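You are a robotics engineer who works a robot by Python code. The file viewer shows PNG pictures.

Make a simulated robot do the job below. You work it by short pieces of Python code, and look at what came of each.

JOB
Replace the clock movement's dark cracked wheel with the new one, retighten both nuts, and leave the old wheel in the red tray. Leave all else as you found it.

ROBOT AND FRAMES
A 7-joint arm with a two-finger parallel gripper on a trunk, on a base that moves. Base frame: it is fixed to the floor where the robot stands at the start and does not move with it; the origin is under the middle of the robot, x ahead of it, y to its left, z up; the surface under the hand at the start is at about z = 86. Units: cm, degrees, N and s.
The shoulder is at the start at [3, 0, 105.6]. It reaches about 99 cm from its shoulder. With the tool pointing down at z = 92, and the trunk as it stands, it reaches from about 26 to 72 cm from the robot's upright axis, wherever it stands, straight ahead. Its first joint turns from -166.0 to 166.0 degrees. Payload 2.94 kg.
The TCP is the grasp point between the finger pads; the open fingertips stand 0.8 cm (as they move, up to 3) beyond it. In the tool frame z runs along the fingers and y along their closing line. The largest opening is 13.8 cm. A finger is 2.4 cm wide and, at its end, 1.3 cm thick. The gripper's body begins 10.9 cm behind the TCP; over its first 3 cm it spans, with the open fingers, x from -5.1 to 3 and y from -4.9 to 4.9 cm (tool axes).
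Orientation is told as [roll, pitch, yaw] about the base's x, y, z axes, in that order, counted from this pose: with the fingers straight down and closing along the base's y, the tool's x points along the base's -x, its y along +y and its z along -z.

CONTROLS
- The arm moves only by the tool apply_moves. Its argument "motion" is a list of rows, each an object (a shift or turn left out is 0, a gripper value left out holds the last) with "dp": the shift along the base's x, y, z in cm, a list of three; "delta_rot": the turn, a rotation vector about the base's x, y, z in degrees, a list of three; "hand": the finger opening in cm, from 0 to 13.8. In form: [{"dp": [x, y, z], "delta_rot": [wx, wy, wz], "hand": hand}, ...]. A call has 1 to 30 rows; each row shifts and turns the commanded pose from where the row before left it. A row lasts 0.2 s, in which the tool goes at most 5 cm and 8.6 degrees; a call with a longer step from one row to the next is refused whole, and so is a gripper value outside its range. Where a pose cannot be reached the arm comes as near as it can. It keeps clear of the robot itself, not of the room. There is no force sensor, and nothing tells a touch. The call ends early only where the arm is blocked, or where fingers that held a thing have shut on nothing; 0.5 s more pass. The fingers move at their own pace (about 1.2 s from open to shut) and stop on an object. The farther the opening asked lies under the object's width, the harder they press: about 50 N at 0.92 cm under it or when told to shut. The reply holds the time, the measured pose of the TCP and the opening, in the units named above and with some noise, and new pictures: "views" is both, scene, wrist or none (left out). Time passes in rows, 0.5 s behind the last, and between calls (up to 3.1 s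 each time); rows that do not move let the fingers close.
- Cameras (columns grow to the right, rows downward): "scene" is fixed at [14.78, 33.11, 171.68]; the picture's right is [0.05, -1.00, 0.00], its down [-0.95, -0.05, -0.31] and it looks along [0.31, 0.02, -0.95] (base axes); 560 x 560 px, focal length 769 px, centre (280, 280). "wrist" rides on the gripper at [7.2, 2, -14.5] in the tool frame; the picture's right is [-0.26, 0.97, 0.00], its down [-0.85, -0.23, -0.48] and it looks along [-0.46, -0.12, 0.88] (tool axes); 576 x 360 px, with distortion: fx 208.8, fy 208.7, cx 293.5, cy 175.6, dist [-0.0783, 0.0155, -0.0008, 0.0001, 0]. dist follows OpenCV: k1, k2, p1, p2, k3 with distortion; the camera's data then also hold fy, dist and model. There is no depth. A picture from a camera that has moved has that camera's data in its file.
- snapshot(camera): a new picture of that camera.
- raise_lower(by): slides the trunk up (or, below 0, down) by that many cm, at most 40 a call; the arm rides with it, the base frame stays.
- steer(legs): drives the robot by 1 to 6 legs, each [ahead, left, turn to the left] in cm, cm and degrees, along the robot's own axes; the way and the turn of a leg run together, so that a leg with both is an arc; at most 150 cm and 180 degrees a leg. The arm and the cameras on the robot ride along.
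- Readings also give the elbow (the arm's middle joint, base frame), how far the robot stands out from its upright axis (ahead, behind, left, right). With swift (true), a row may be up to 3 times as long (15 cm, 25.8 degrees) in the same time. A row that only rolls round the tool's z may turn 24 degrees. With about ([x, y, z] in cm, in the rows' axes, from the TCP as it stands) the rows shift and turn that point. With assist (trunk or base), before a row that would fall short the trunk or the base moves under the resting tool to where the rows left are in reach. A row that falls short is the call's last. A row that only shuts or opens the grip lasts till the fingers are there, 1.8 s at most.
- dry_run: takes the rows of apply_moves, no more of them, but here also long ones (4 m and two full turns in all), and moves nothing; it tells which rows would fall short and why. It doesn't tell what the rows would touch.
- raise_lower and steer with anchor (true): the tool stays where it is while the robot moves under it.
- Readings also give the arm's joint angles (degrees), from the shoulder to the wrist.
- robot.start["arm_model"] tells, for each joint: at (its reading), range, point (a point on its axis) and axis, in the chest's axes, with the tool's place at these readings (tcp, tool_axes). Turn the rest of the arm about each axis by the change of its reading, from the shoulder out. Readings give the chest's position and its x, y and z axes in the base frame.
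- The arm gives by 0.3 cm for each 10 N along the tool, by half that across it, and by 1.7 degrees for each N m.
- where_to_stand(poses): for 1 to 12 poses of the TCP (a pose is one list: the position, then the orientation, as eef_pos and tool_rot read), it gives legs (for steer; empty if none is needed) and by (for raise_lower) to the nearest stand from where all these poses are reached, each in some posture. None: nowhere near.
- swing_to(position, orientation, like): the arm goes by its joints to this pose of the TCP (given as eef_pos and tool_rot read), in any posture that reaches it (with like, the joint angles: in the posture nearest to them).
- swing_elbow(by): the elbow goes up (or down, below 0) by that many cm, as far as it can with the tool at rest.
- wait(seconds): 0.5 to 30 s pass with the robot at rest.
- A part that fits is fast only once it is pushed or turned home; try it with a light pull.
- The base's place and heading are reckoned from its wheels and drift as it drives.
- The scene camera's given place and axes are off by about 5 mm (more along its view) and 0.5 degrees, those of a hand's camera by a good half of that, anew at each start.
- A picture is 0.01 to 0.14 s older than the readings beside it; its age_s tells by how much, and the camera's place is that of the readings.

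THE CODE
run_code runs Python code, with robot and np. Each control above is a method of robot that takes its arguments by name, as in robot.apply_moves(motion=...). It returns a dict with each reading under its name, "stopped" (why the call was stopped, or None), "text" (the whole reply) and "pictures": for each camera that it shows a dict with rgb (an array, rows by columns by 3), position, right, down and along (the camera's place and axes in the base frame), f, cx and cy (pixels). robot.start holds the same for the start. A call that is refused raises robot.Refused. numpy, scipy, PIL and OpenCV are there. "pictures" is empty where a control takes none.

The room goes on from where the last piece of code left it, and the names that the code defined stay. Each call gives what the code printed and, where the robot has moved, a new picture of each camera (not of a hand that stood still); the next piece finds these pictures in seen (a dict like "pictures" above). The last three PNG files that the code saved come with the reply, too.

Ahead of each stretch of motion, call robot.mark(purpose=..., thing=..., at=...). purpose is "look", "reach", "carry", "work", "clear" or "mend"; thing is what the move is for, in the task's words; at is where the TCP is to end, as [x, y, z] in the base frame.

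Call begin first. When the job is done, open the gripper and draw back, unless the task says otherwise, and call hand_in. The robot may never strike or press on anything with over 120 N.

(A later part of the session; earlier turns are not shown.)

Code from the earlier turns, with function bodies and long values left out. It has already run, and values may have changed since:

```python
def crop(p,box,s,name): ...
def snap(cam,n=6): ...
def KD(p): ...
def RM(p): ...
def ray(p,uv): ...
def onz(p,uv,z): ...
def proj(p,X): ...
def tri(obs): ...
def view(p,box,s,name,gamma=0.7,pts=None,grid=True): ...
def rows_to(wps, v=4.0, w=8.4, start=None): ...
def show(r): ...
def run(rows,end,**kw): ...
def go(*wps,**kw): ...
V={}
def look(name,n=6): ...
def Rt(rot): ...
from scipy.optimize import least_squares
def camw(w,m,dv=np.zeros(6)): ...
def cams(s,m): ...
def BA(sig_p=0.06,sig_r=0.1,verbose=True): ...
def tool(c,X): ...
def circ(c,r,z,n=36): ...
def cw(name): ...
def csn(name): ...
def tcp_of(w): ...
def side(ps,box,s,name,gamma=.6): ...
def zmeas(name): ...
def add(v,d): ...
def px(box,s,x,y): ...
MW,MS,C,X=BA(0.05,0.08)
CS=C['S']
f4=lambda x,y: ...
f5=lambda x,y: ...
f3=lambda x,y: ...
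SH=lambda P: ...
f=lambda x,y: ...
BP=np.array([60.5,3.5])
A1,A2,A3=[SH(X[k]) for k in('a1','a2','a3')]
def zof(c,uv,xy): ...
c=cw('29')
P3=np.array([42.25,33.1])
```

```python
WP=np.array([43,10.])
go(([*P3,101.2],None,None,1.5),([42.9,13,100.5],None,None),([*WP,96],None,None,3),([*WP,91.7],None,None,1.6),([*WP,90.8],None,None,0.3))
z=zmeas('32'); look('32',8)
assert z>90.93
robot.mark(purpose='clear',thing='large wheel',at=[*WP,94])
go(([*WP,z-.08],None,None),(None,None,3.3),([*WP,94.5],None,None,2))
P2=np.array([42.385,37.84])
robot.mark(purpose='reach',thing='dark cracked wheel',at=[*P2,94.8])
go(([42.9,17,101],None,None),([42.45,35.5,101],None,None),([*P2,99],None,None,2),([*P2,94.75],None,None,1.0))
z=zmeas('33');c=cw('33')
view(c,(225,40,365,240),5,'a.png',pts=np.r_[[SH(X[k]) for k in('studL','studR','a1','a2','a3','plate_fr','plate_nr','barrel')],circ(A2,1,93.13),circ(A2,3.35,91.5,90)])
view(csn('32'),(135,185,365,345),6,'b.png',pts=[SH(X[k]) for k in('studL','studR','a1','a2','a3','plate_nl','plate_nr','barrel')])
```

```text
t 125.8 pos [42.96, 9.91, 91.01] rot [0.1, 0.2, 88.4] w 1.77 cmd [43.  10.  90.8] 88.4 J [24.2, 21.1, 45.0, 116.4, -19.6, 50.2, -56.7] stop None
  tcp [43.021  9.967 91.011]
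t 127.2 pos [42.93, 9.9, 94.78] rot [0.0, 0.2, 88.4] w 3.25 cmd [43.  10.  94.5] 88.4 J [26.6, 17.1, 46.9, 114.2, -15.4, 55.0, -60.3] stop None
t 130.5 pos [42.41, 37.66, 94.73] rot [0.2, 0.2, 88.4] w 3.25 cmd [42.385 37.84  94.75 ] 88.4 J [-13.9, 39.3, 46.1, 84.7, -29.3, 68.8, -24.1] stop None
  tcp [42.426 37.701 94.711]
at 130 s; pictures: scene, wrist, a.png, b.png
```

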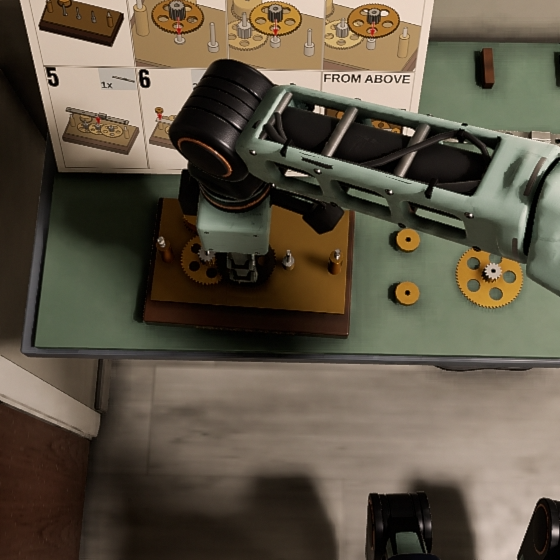

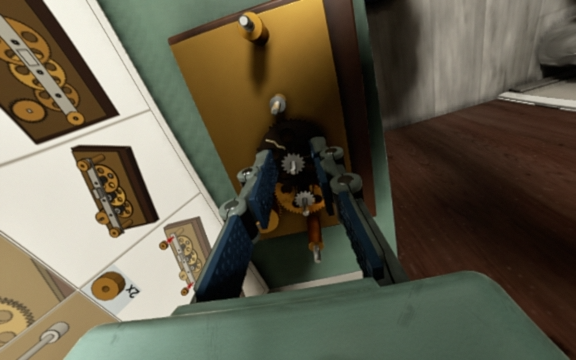

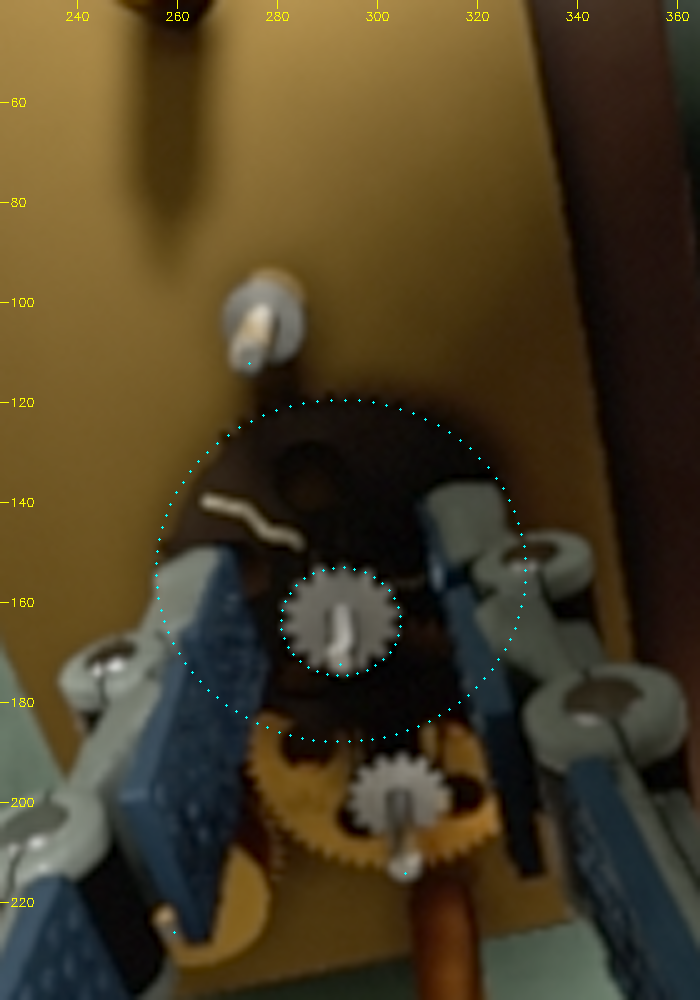

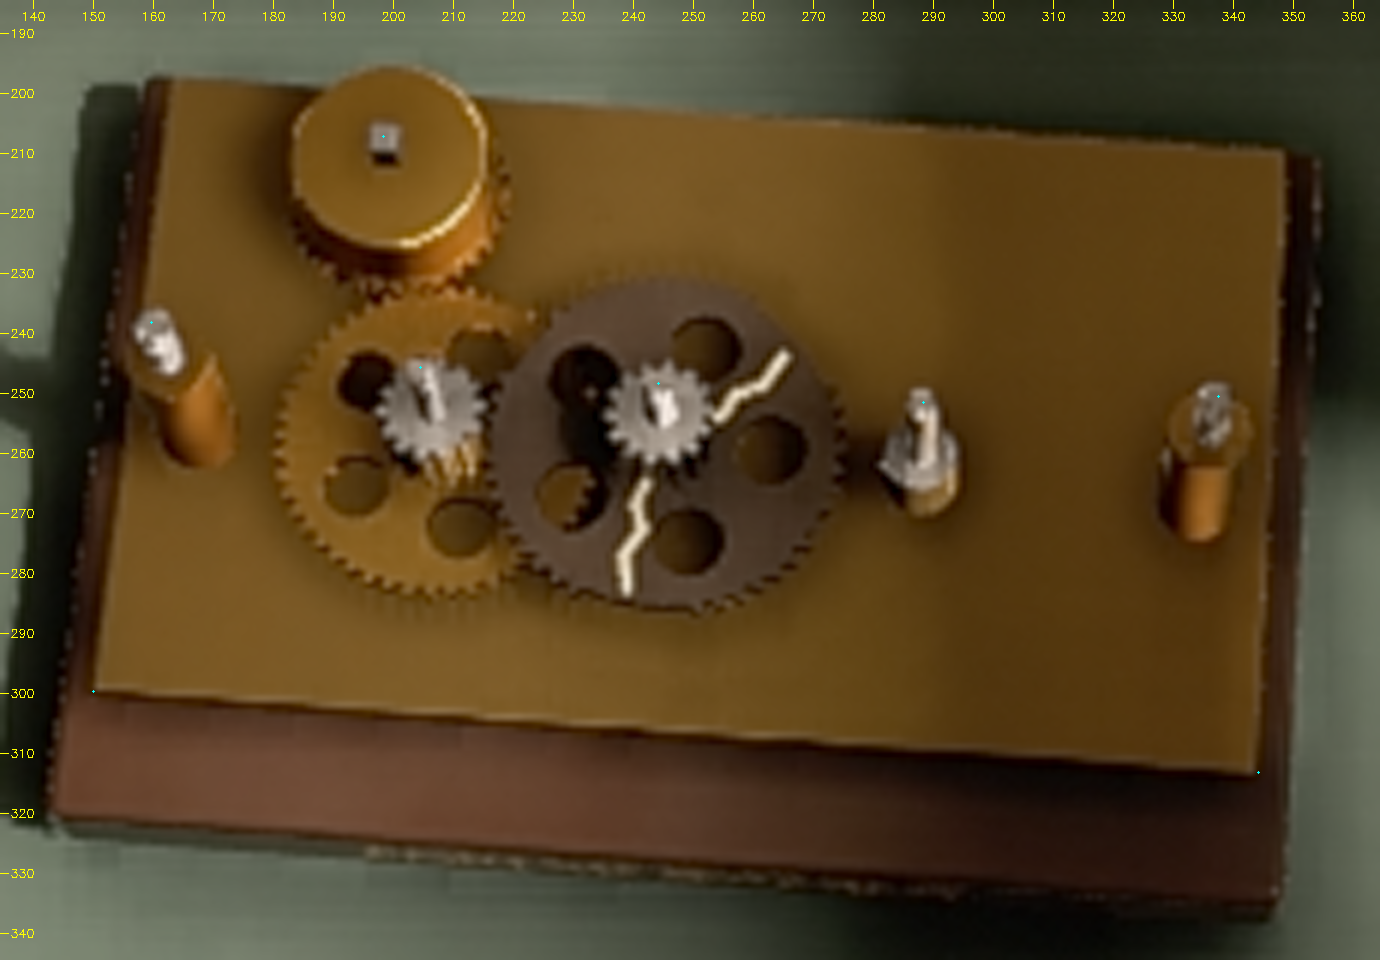

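```python
P2=np.array([42.385,38.04])
go(([*P2,94.82],None,None),(None,None,1.0))
z=zmeas('34'); look('34',10)
robot.mark(purpose='carry',thing='dark cracked wheel',at=[41.5,-13,91.3])
go(([*P2,95.6],None,None,0.3),([*P2,97.85],None,None,0.6))
z=zmeas('35'); look('35',10)
side([V[k][0] for k in ('34','35')],(230,5,350,275),4,'a.png')
side([V[k][1] for k in ('34','35')],(180,215,360,305),4,'c.png')
f=lambda x,y:px((95,115),6,x,y); g=lambda x,y:px((395,205),8,x,y)
for a,b in [(f(405,90),g(122,455)),(f(577,392),g(492,190)),(f(290,472),g(705,392))]: print(tri([(C['0'],a),(C['2'],b)]))
for a in [f(95,200),f(405,90),f(577,392),f(290,472)]: print(onz(C['0'],a,89.9))
for a,b in [(f(170,212),g(343,540)),(f(325,432),g(640,355))]: print('floor',tri([(C['0'],a),(C['2'],b)]))
```

```text
t 131.7 pos [42.34, 38.15, 94.85] rot [0.0, 0.2, 88.4] w 1.77 cmd [42.385 38.04  94.82 ] 88.4 J [-14.4, 39.3, 46.0, 84.3, -29.4, 69.0, -23.8] stop None
  tcp [42.394 38.088 94.853]
t 133.6 pos [42.61, 38.18, 97.92] rot [0.1, 0.2, 88.4] w 1.77 cmd [42.385 38.04  97.85 ] 88.4 J [-14.2, 37.8, 46.8, 81.3, -27.8, 73.0, -25.2] stop None
  tcp [42.56  38.085 97.918]
(array([36.832, -5.923, 90.091]), [0.114, 0.114])
(array([47.307, -6.189, 89.479]), [0.057, 0.057])
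(array([ 47.501, -17.757,  89.417]), [0.001, 0.001])
[ 37.    -17.487  89.9  ]
[36.763 -5.965 89.9  ]
[47.083 -5.845 89.9  ]
[ 47.301 -17.254  89.9  ]
floor (array([ 38.133, -16.45 ,  88.706]), [0.062, 0.062])
floor (array([ 46.919, -16.709,  88.304]), [0.095, 0.095])
at 134 s; pictures: scene, wrist, a.png, c.png
```

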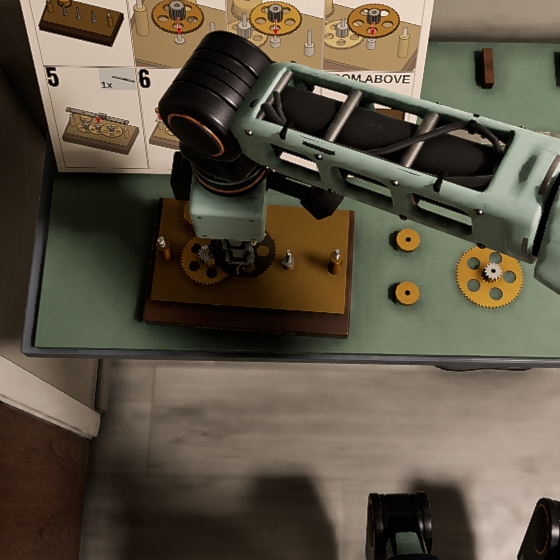

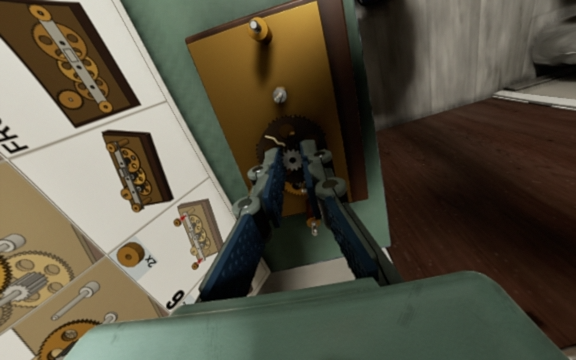

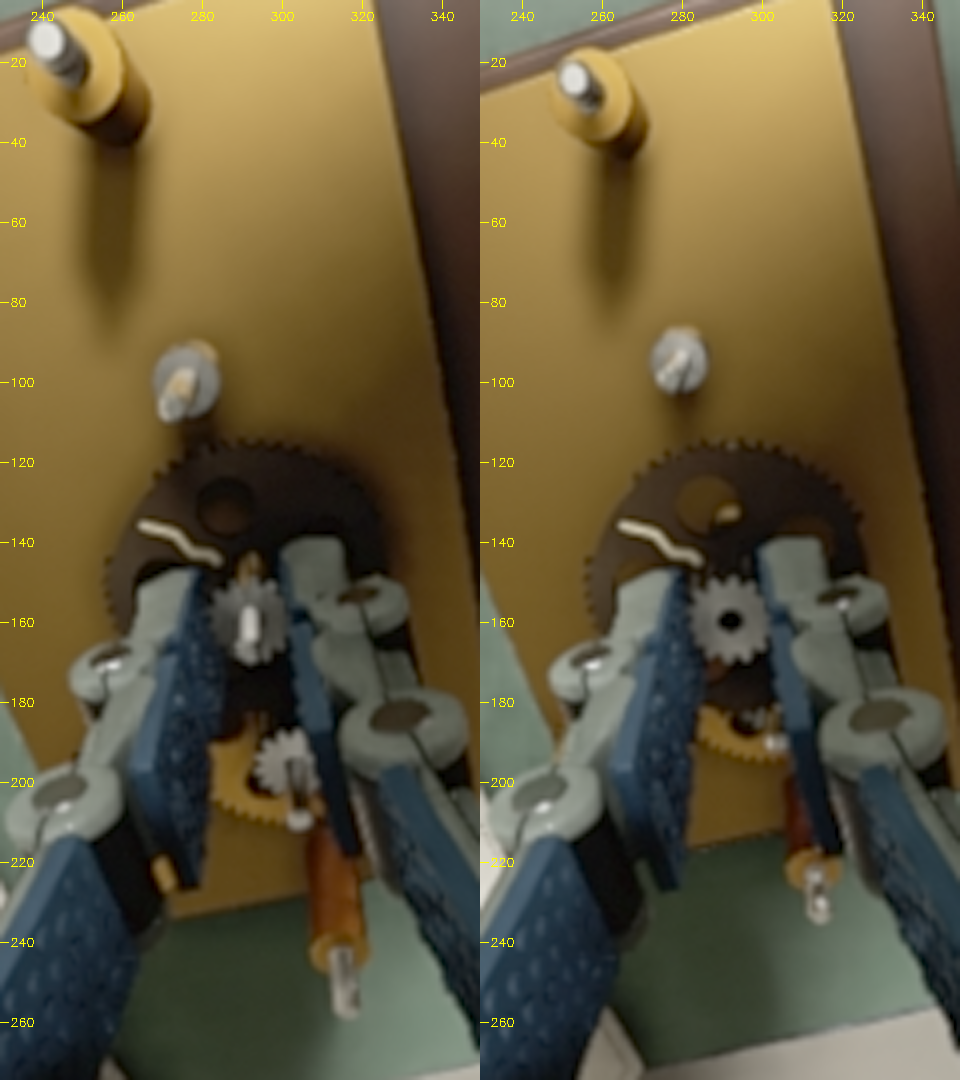

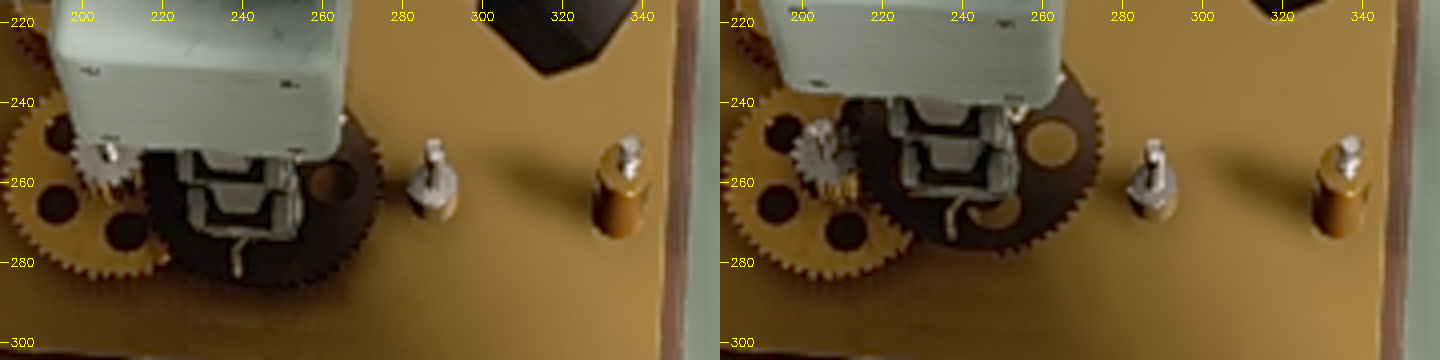

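```python
TP=np.array([42.1,-11.8])
robot.mark(purpose='carry',thing='dark cracked wheel',at=[*TP,91.3])
go(([*P2,98.8],None,None,1),([*P2,101.3],None,None,2.5),([42.2,20,101.3],None,None),([42.1,-9.5,97.5],None,None),([*TP,95],None,None,2))
z=zmeas('36');c=cw('36')
view(c,(205,50,385,230),6,'a.png',pts=np.r_[circ(c['tcp'],3.35,87.8,60),[[x,y,89.6] for x in(36.8,47.4) for y in(-6,-17.6)]])
```

```text
t 137.3 pos [42.01, -11.87, 95.36] rot [0.1, 0.2, 88.4] w 1.77 cmd [ 42.1 -11.8  95. ] 88.4 J [52.8, 14.4, 40.9, 114.4, -11.7, 55.2, -94.5] stop None
  tcp [ 42.056 -11.898  95.309]
at 137 s; pictures: scene, wrist, a.png
```

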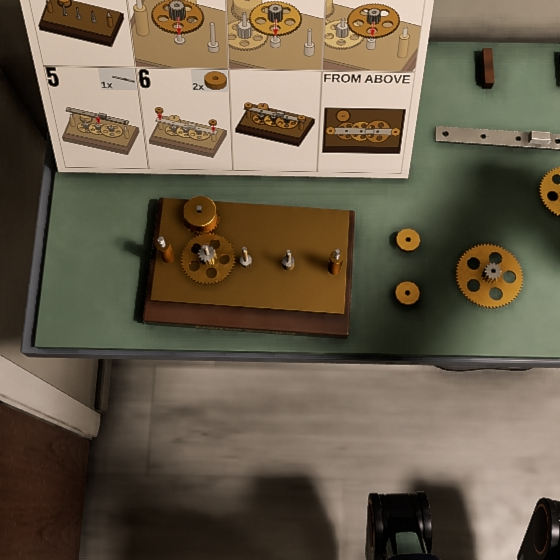

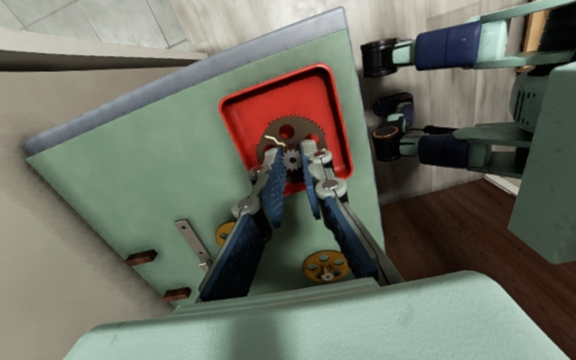

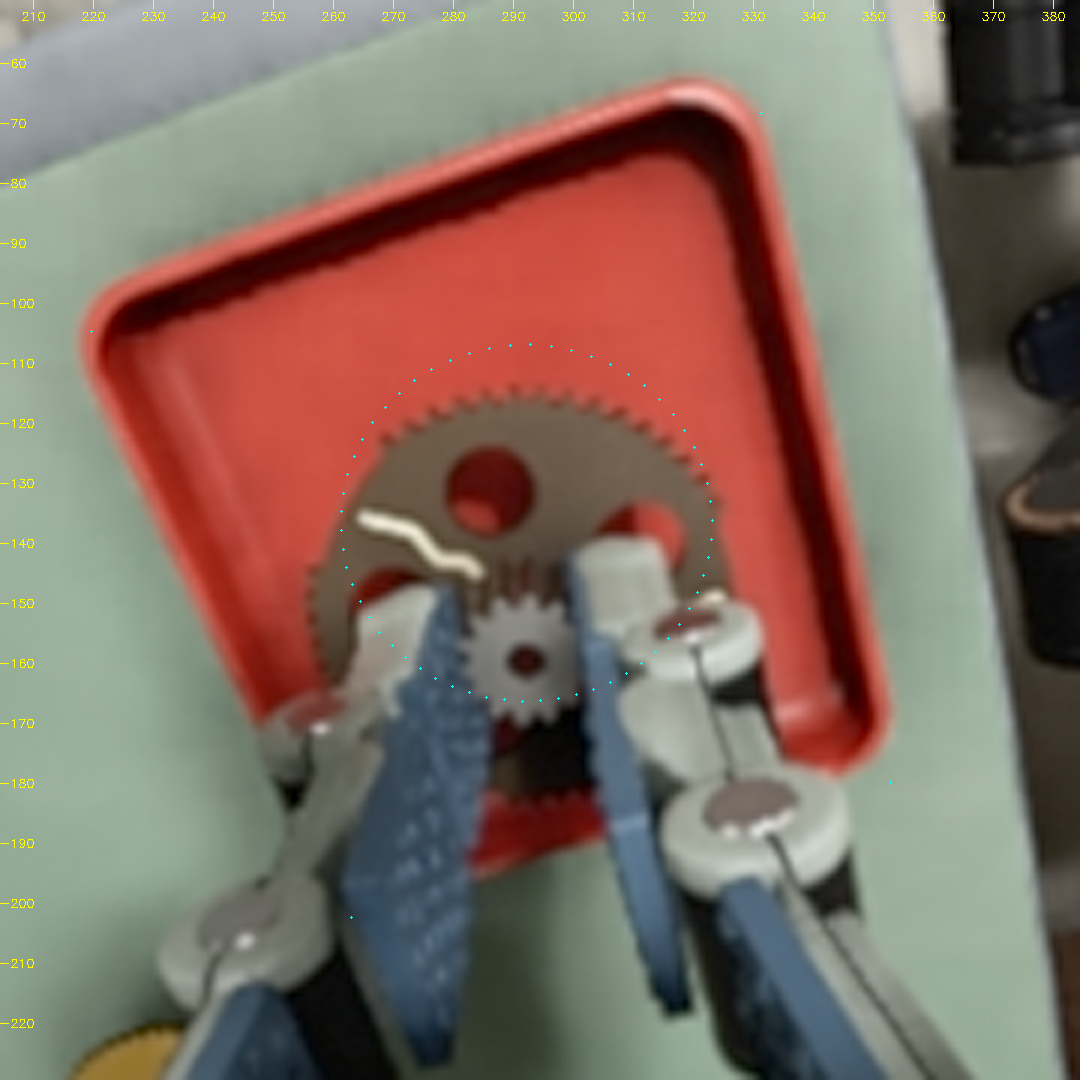

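```python
TP=np.array([42.15,-12.05])
go(([*TP,92],None,None,1.5),([*TP,90.95],None,None,0.3))
z=zmeas('37')
NW=onz(cw('28'),(366.3,98.8),89.35);print(NW,X['new'])
assert z>91.15
robot.mark(purpose='clear',thing='dark cracked wheel',at=[*TP,95])
go(([*TP,z-.2],None,None),(None,None,3.3),([*TP,95],None,None,2))
PN=np.array([53.85,0.3])
robot.mark(purpose='reach',thing='new wheel',at=[*PN,91.05])
go(([47,-7,96.3],None,None),([53,-0.6,95.5],None,None,3),([*PN,94],None,None,2),([*PN,91.0],None,None,1.0))
z=zmeas('38');c=cw('38')
side([V[k][0] for k in ('36','37','38')],(262,110,324,200),8,'a.png')
```

```text
t 139.0 pos [42.16, -11.94, 91.54] rot [0.1, 0.3, 88.4] w 1.77 cmd [ 42.15 -12.05  90.95] 88.4 J [50.5, 18.5, 38.9, 116.7, -15.5, 49.8, -91.3] stop None
  tcp [ 42.202 -11.938  91.526]
[53.91   0.325 89.35 ] [53.88   0.254 89.351]
t 140.4 pos [42.07, -12.18, 95.04] rot [-0.1, 0.0, 88.3] w 3.27 cmd [ 42.15 -12.05  95.  ] 88.4 J [52.5, 14.8, 40.2, 114.2, -11.7, 55.0, -94.8] stop None
t 142.6 pos [53.82, 0.39, 91.25] rot [0.2, 0.0, 88.4] w 3.27 cmd [53.85  0.3  91.  ] 88.4 J [26.9, 33.3, 37.2, 96.3, -22.9, 58.4, -70.3] stop None
  tcp [53.824  0.4   91.209]
at 143 s; pictures: scene, wrist, a.png
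```

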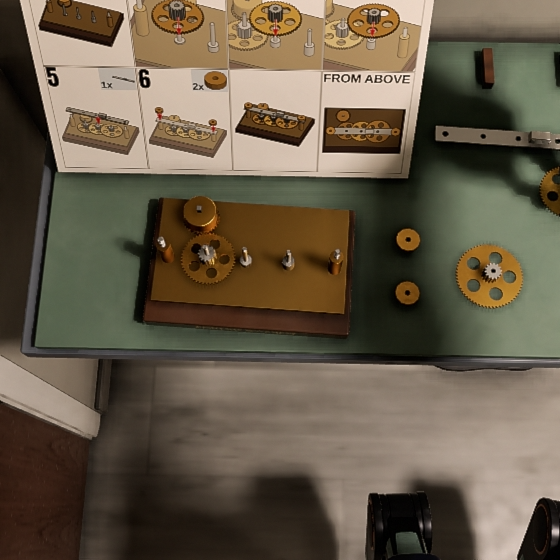

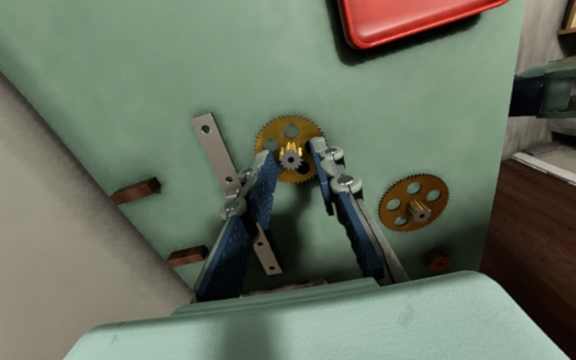

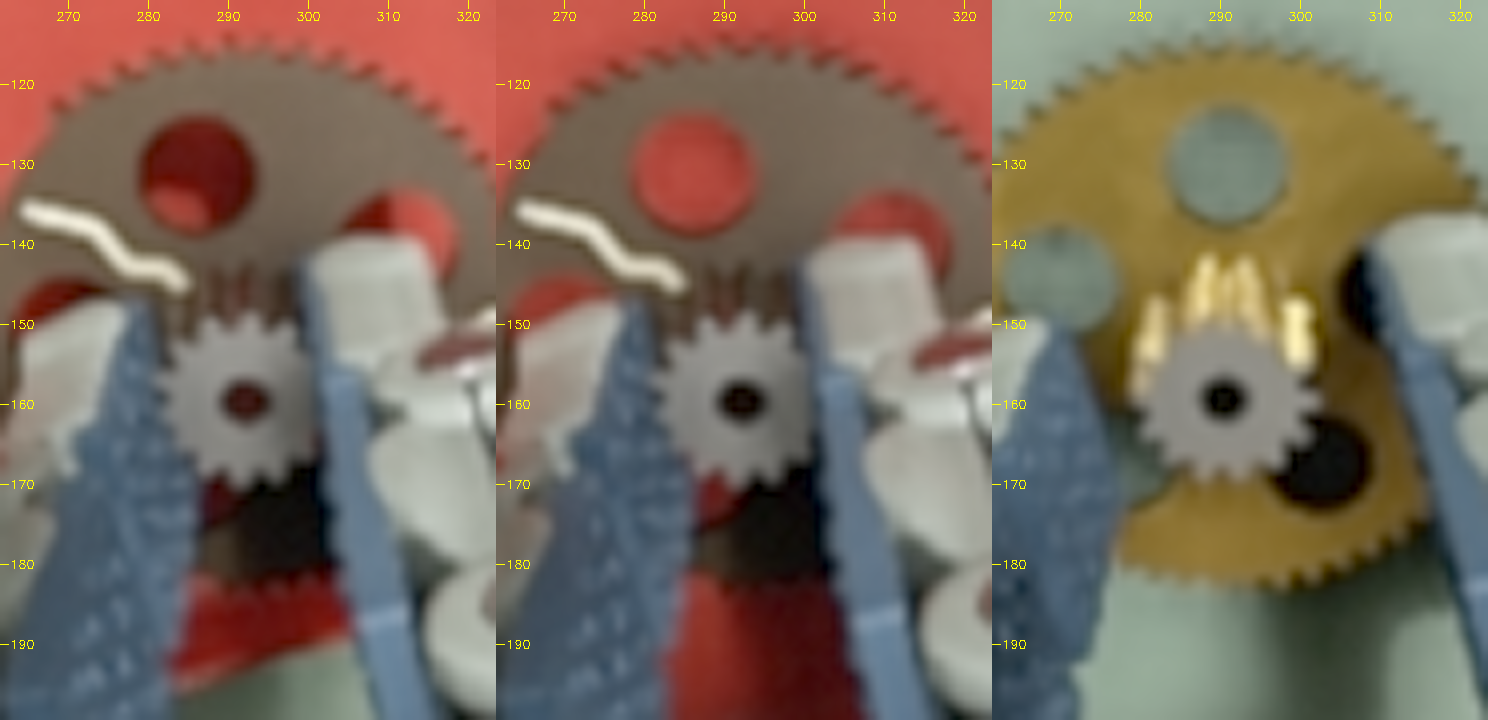

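```python
PN=np.array([53.98,0.33])
go(([*PN,90.88],None,None),(None,None,1.0))
z=zmeas('39')
robot.mark(purpose='carry',thing='new wheel',at=[*P2,94.85])
P2=np.array([42.39,37.95])
go(([*PN,93.5],None,None,1.5),([51,7,99.5],None,None),([44,25,101.3],None,None),([42.45,36.5,101.2],None,None),([*P2,100.3],None,None,1.5),([*P2,98.7],None,None,0.8))
z=zmeas('40'); look('40',10)
side([V[k][0] for k in ('35','40')],(180,0,370,250),4,'a.png')
side([V[k][0] for k in ('35','39','40')],(262,110,324,200),8,'b.png')
```

```text
t 143.8 pos [53.82, 0.31, 90.98] rot [0.2, 0.0, 88.4] w 1.79 cmd [53.98  0.33 90.88] 88.4 J [26.7, 33.7, 37.1, 95.9, -23.1, 58.5, -70.2] stop None
  tcp [53.893  0.327 90.985]
t 147.7 pos [42.52, 37.82, 98.74] rot [0.1, 0.0, 88.3] w 1.79 cmd [42.39 37.95 98.7 ] 88.4 J [-16.1, 35.8, 42.8, 80.8, -24.4, 73.0, -27.8] stop None
  tcp [42.553 37.872 98.733]
at 148 s; pictures: scene, wrist, a.png, b.png
```

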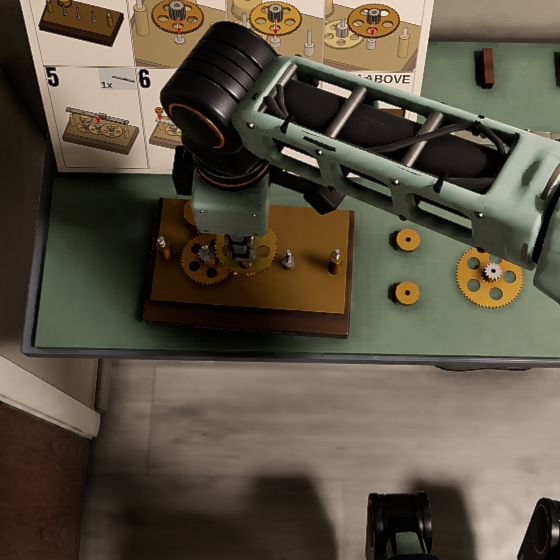

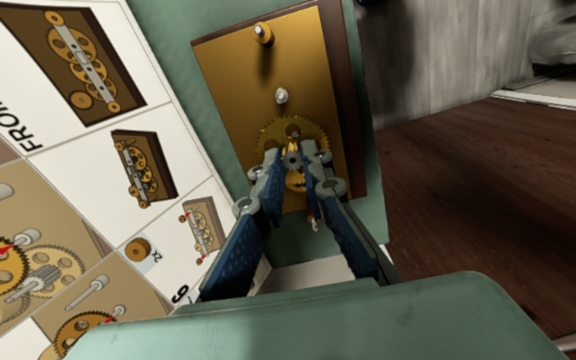

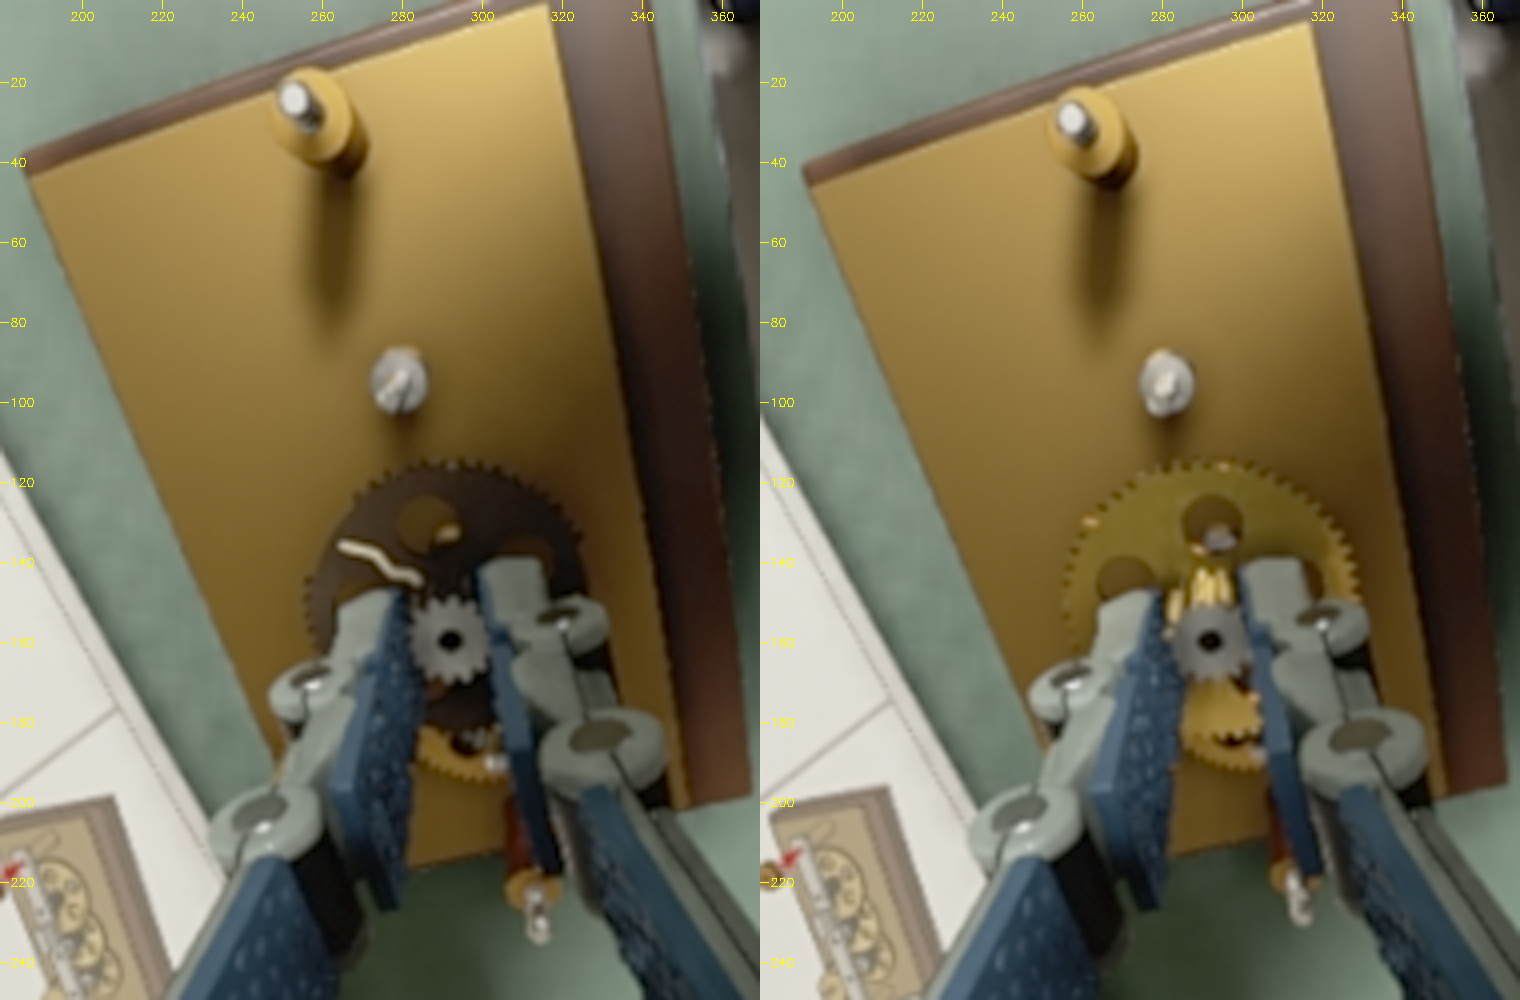

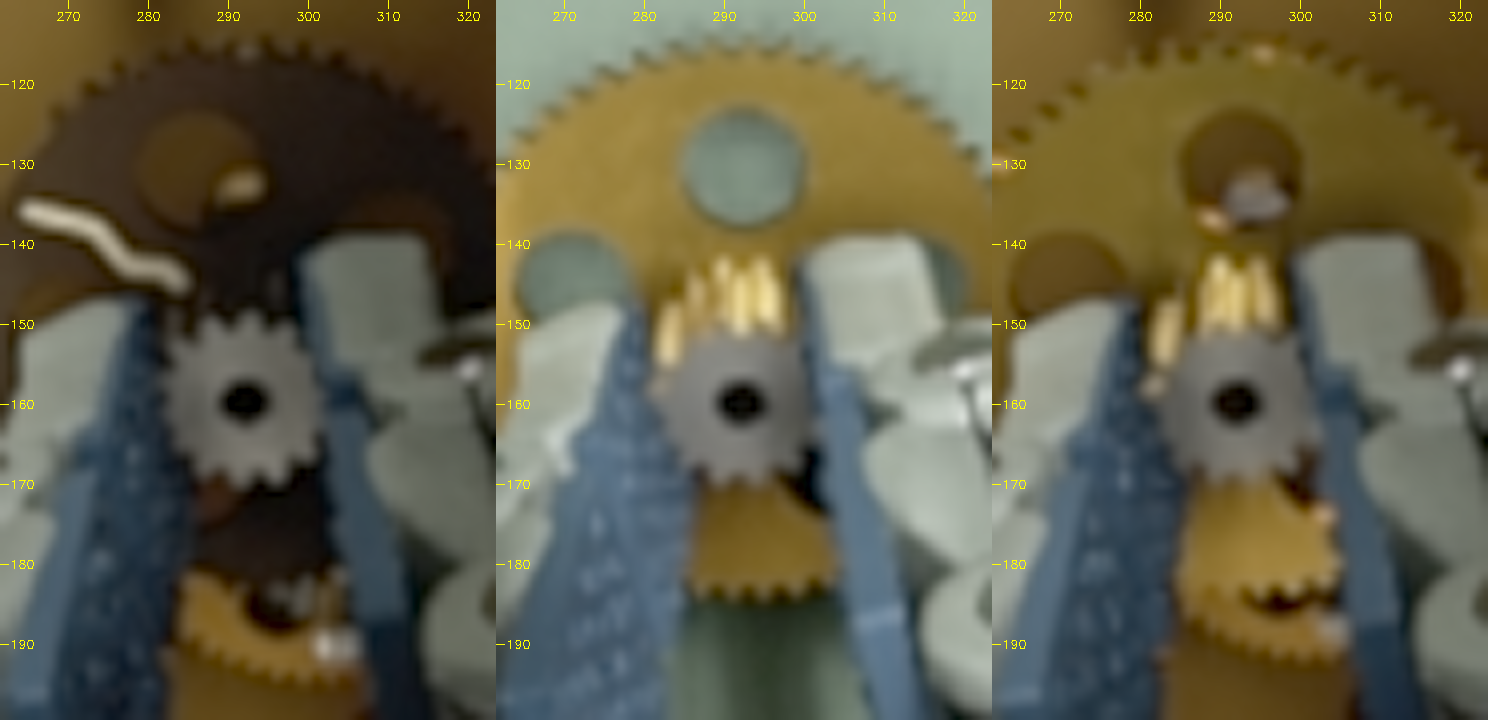

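```python
from scipy import ndimage as ndi
def prep(w,sg=0.7):
    key='pre%.1f'%sg
    if key not in w: w[key]=[ndi.spline_filter(ndi.gaussian_filter(np.sqrt(w['f32'][...,i].astype(float)+4),sg)) for i in range(3)]
    return w[key]
def samp(pre,uv):
    a=np.stack([ndi.map_coordinates(p,[uv[:,1],uv[:,0]],order=3,prefilter=False,mode='nearest') for p in pre],1)
    a=a-a.mean(0); return a/(np.sqrt((a**2).sum())+1e-6)
def disc(c,r,st=0.07):
    g=np.arange(-r,r+1e-6,st); xx,yy=np.meshgrid(g,g); m=xx**2+yy**2<=r*r
    return np.c_[c[0]+xx[m],c[1]+yy[m],np.full(m.sum(),c[2])]
SR,SL=SH(X['studR']),SH(X['studL']); FR,NRc,NLc=SH(X['plate_fr']),SH(X['plate_nr']),SH(X['plate_nl']); FL=FR+NLc-NRc
PATCH={'studR':disc(SR,.4,.05),'studL':disc(SL,.45,.06),'sh3':disc([*A3[:2],91.85],.9),'fr':disc(FR,1.0,.1),'nr':disc(NRc,.7,.08),'nl':disc(NLc,.5,.08),
 'pilR':disc([*SR[:2],94.2],1.0,.08),'pilL':disc([*SL[:2],94.2],1.0,.1)}
for i,t in enumerate((.15,.3,.45,.6)):
    PATCH['en%d'%i]=disc(NRc+(NLc-NRc)*t,.6,.1); PATCH['ef%d'%i]=disc(FR+(FL-FR)*t,.6,.1)
for i,t in enumerate((.2,.7,.85)): PATCH['er%d'%i]=disc(NRc+(FR-NRc)*t,.5,.1)
def locate(cref,cur,names,verbose=True):
    w=V[cur][0]; c0=camw(w,MW); use=[]
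    for n in names:
        ok=True
        for c in (cref,c0):
            uv=proj(c,PATCH[n]); ok&=(uv.min()>1.5) and uv[:,0].max()<574 and uv[:,1].max()<275
        if ok: use.append(n)
    x=np.zeros(6)
    for sg in (1.6,0.7):
        pr=prep(cref,sg); pc=prep(w,sg); ref={n:samp(pr,proj(cref,PATCH[n])) for n in use}
        def f(x,det=False):
            c=camw(w,MW,x); es=[(samp(pc,proj(c,PATCH[n]))-ref[n]).ravel() for n in use]
            if det: return {n:round(float(np.linalg.norm(e)),2) for n,e in zip(use,es)}
            es=[e/np.sqrt(1+np.linalg.norm(e)/.2) for e in es]
            return np.r_[np.concatenate(es)/0.1,x[:3]/.3,x[3:]/.15]
        x=least_squares(f,x,diff_step=None,x_scale=[.1]*6,jac='2-point').x
    c=camw(w,MW,x)
    if verbose: print(cur,'dx',x,'tcp',c['tcp'],f(x,True))
    return c
def inhand(c,off): return c['tcp']+c['T']@np.array(off,float)
ALL=[n for n in PATCH if n not in('nl',)]
c35=cw('35')
for k in ('33','34','40'):
    cc=locate(c35,k,ALL); print('   bore bottom rel. to ref',inhand(cc,[0,0,3.6])-inhand(c35,[0,0,3.6]))
    if k=='33': print('   arbor tip seen',onz(cc,(292.6,172.2),94.64), 'pinion',onz(cc,(292.9,163.9),93.13))
    if k=='34': print('   arbor tip seen',onz(cc,(292.1,167.3),94.64))
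print(inhand(c35,[0,0,3.6]),onz(c35,(292.1,159.6),c35['tcp'][2]-1.72),A2)
```

```text
33 dx [ 0.039  0.088  0.017 -0.083 -0.137  0.151] tcp [42.465 37.789 94.728] {'studR': 0.24, 'studL': 1.15, 'sh3': 0.33, 'fr': 0.17, 'pilR': 0.32, 'pilL': 0.76, 'en0': 0.1, 'ef0': 0.17, 'en1': 0.16, 'ef1': 0.12, 'en2': 0.15, 'ef2': 0.11, 'en3': 0.19, 'ef3': 0.08, 'er1': 0.08, 'er2': 0.09}
   bore bottom rel. to ref [-0.086 -0.303 -3.19 ]
   arbor tip seen [42.484 38.029 94.64 ] pinion [42.466 38.035 93.13 ]
34 dx [ 0.056  0.     0.05  -0.038 -0.129  0.142] tcp [42.45  38.088 94.903] {'studR': 0.32, 'studL': 0.9, 'sh3': 0.38, 'fr': 0.13, 'pilL': 0.8, 'en0': 0.06, 'ef0': 0.15, 'en1': 0.14, 'ef1': 0.1, 'en2': 0.25, 'ef2': 0.08, 'en3': 0.11, 'ef3': 0.14, 'er1': 0.08, 'er2': 0.1}
   bore bottom rel. to ref [-0.093 -0.001 -3.015]
   arbor tip seen [42.41  37.994 94.64 ]
40 dx [ 0.083 -0.01  -0.045 -0.055 -0.014  0.13 ] tcp [42.637 37.862 98.688] {'studR': 0.24, 'studL': 0.61, 'sh3': 0.26, 'fr': 0.1, 'pilR': 0.27, 'pilL': 0.68, 'en0': 0.06, 'ef0': 0.09, 'en1': 0.13, 'ef1': 0.09, 'en2': 0.15, 'ef2': 0.08, 'en3': 0.13, 'ef3': 0.09, 'er1': 0.06, 'er2': 0.05}
   bore bottom rel. to ref [ 0.076 -0.212  0.77 ]
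[42.55  38.072 94.318] [42.524 37.989 96.198] [42.445 37.957 94.634]
at 148 s; pictures: none, as the robot has not moved
```

```python
GOOD=[n for n in ALL if n not in('studL','pilL')]
T2=inhand(c35,[0,0,3.6])+[-0.05,0,0]
def err(ref,name,target,off=(0,0,3.6),names=GOOD):
    look(name,8); c=locate(ref,name,names,False); e=inhand(c,off)-target; print('  ',name,'tcp',c['tcp'],'err',e[:2]); return c,e
P2=P2+[-0.12,0.21]
go(([*P2,98.45],None,None))
c,e=err(c35,'41',T2)
```

```text
t 148.3 pos [42.41, 38.14, 98.48] rot [0.1, 0.0, 88.3] w 1.79 cmd [42.27 38.16 98.45] 88.4 J [-15.6, 36.5, 44.3, 80.8, -25.6, 73.1, -26.6] stop None
   41 tcp [42.522 38.143 98.54 ] err [0.013 0.068]
at 148 s; pictures: scene, wrist
```

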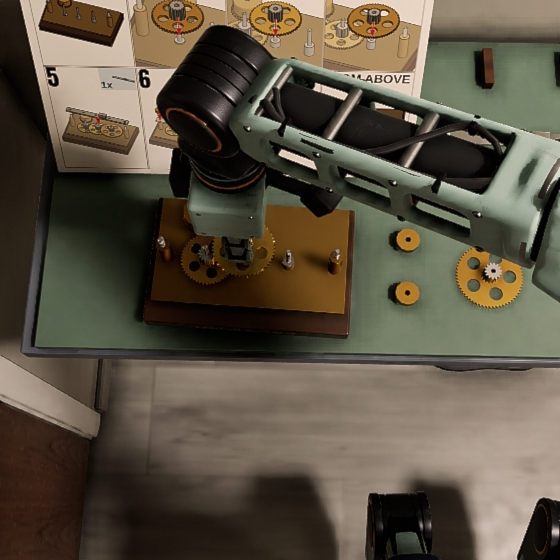

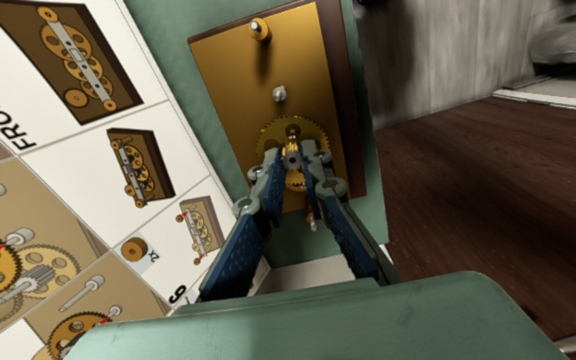

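```python
P2=P2+[-0.01,-0.08]
go(([*P2,98.35],None,None),([*P2,97.7],None,None,0.17))
c,e=err(c35,'42',T2)
side([V[k][0] for k in ('35','41','42')],(262,110,324,200),8,'b.png')
```

```text
t 149.4 pos [42.39, 38.11, 97.86] rot [0.1, 0.0, 88.3] w 1.79 cmd [42.26 38.08 97.7 ] 88.4 J [-15.6, 36.7, 44.1, 81.6, -25.7, 72.1, -26.5] stop None
   42 tcp [42.499 38.092 97.864] err [-0.013  0.022]
at 149 s; pictures: scene, wrist, b.png
```

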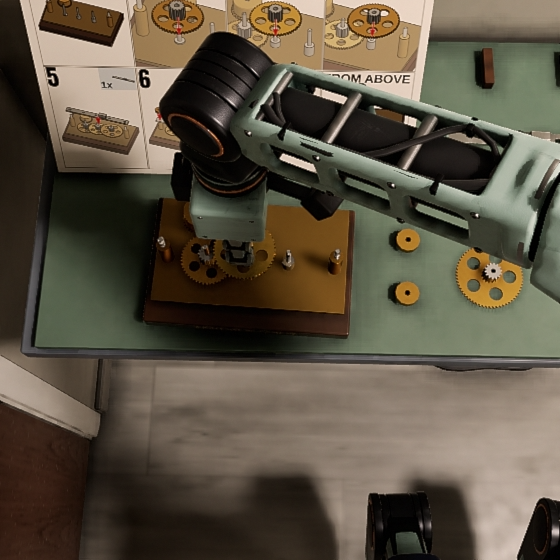

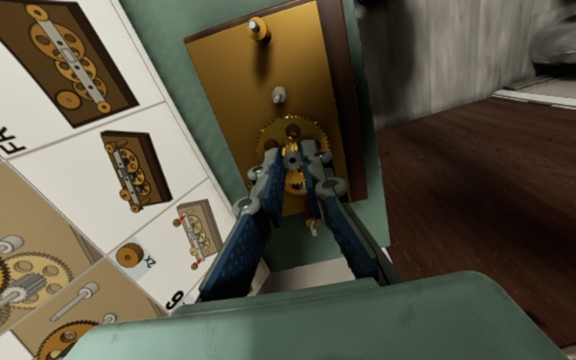

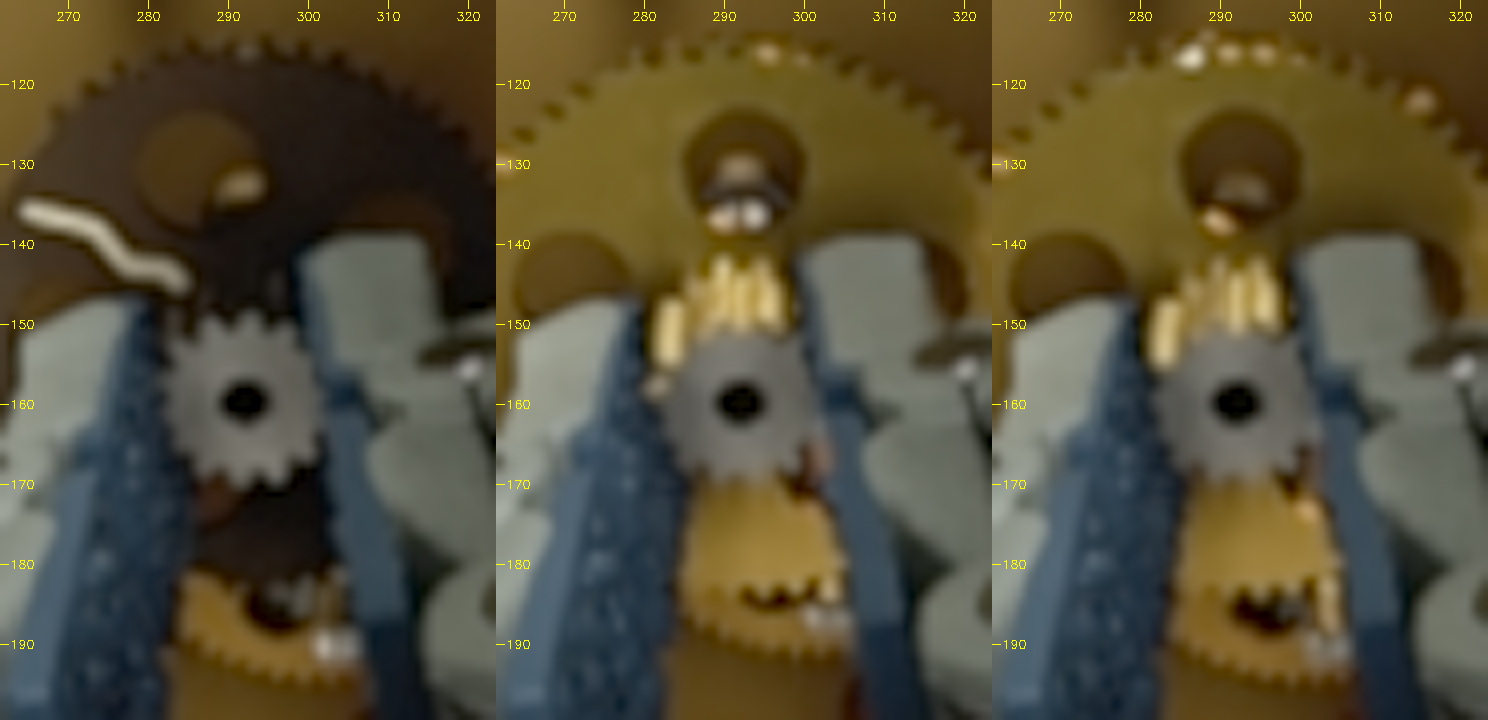

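```python
P2=P2+[0.03,-0.03]
go(([*P2,96.2],None,None,0.5),([*P2,95.5],None,None,0.24))
c,e=err(c35,'43',T2)
if c['tcp'][2]<95.82:
    go(([*P2,94.5],None,None,0.25))
    c,e=err(c35,'44',T2)
    side([V[k][0] for k in ('34','44')],(250,85,335,220),8,'b.png')
    side([V[k][1] for k in ('34','44')],(180,215,360,305),4,'c.png')
```

```text
t 151.2 pos [42.34, 38.08, 95.52] rot [0.1, -0.1, 88.5] w 1.79 cmd [42.29 38.05 95.5 ] 88.4 J [-15.9, 37.8, 43.2, 83.7, -26.6, 69.2, -25.8] stop None
   43 tcp [42.472 38.107 95.67 ] err [-0.037  0.035]
t 152.1 pos [42.35, 38.12, 94.78] rot [0.1, -0.1, 88.3] w 1.79 cmd [42.29 38.05 94.5 ] 88.4 J [-15.9, 38.2, 42.9, 84.5, -26.9, 67.9, -25.5] stop None
   44 tcp [42.478 38.106 94.811] err [-0.027  0.037]
at 152 s; pictures: scene, wrist, b.png, c.png
```

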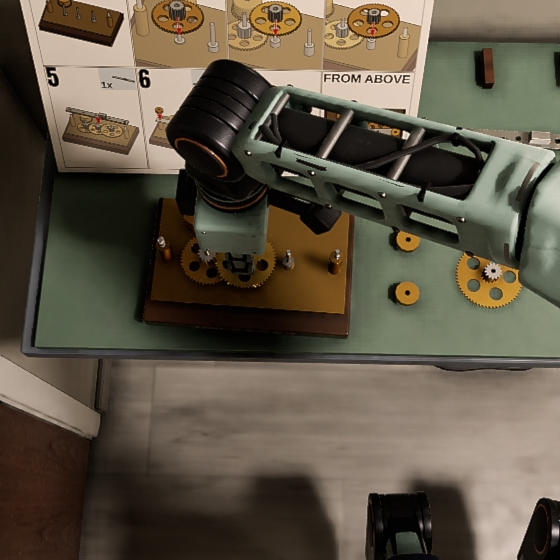

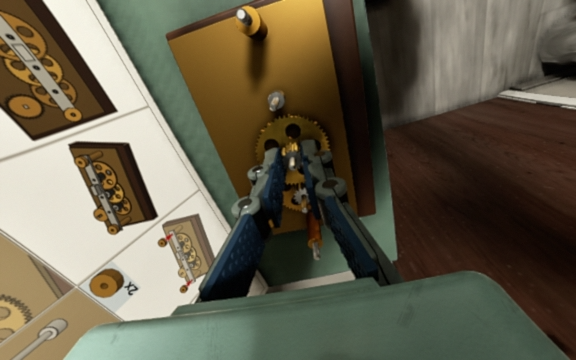

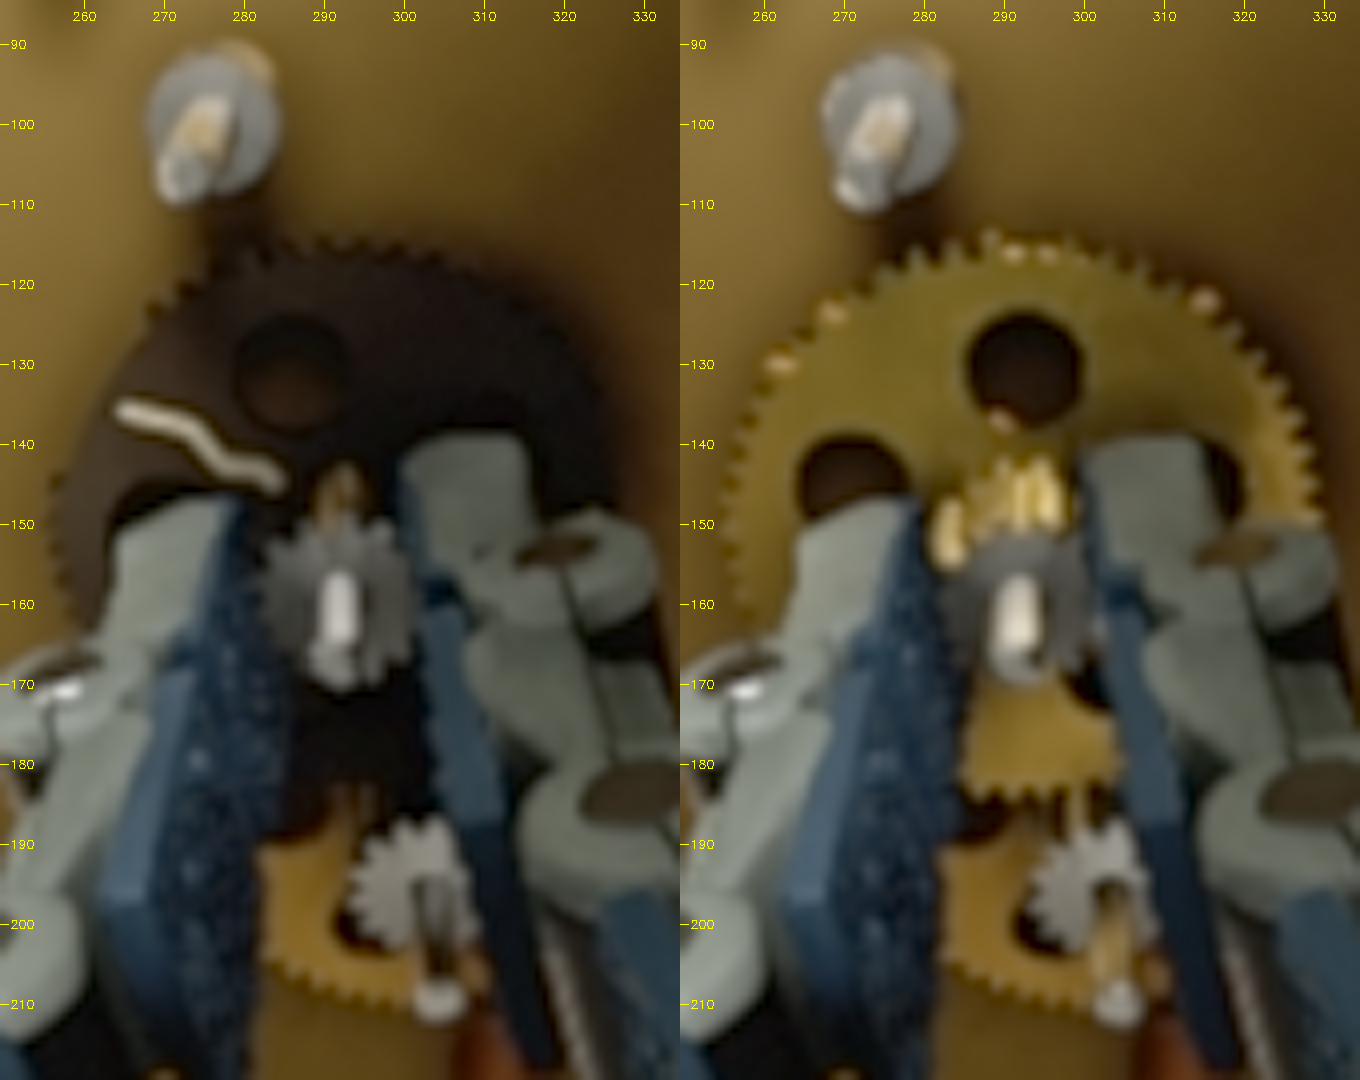

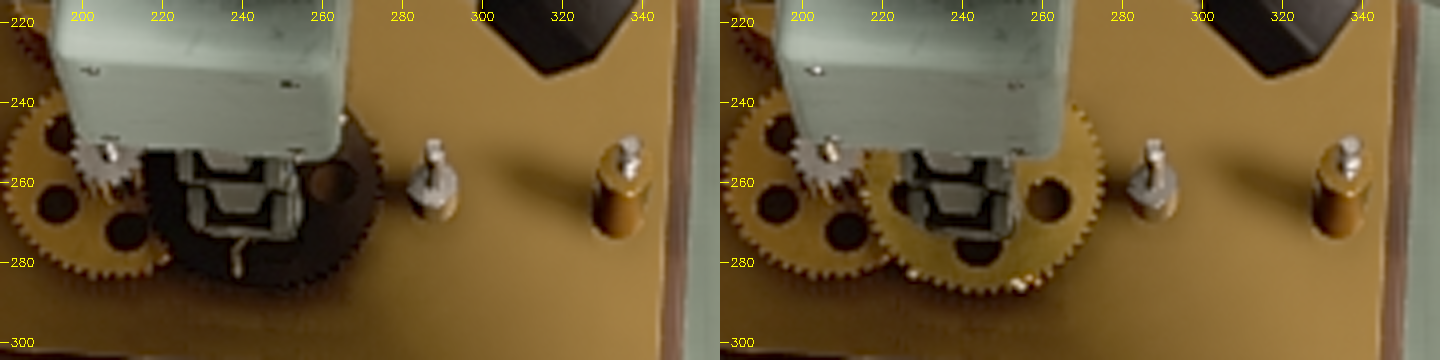

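```python
robot.mark(purpose='clear',thing='new wheel',at=[*P2,100])
go(([*P2,94.68],None,None),(None,None,3.3),([*P2,99],None,None,2.2))
robot.mark(purpose='reach',thing='large wheel',at=[*WP,91.0])
go(([42.4,35,101],None,None),([42.8,22,100],None,None),([43,11,96],None,None),([*WP,94],None,None,2.3),([*WP,90.85],None,None,1.05))
z=zmeas('45')
side([V[k][0] for k in ('31','32','45')],(262,105,324,200),8,'a.png')
view(csn('45'),(135,185,365,345),6,'b.png',pts=[SH(X[k]) for k in('studL','studR','a1','a2','a3','plate_nl','plate_nr','barrel')]+[[*A2[:2],93.13]])
```

```text
t 153.6 pos [42.51, 38.25, 99.21] rot [0.1, -0.1, 88.4] w 3.27 cmd [42.29 38.05 99.  ] 88.4 J [-15.9, 36.0, 43.8, 80.4, -25.0, 73.5, -27.1] stop None
t 156.4 pos [43.13, 10.12, 91.03] rot [0.0, -0.1, 88.3] w 3.27 cmd [43.   10.   90.85] 88.4 J [21.8, 20.3, 41.8, 116.4, -17.5, 49.6, -58.6] stop None
  tcp [43.121 10.055 91.035]
at 156 s; pictures: scene, wrist, a.png, b.png
```

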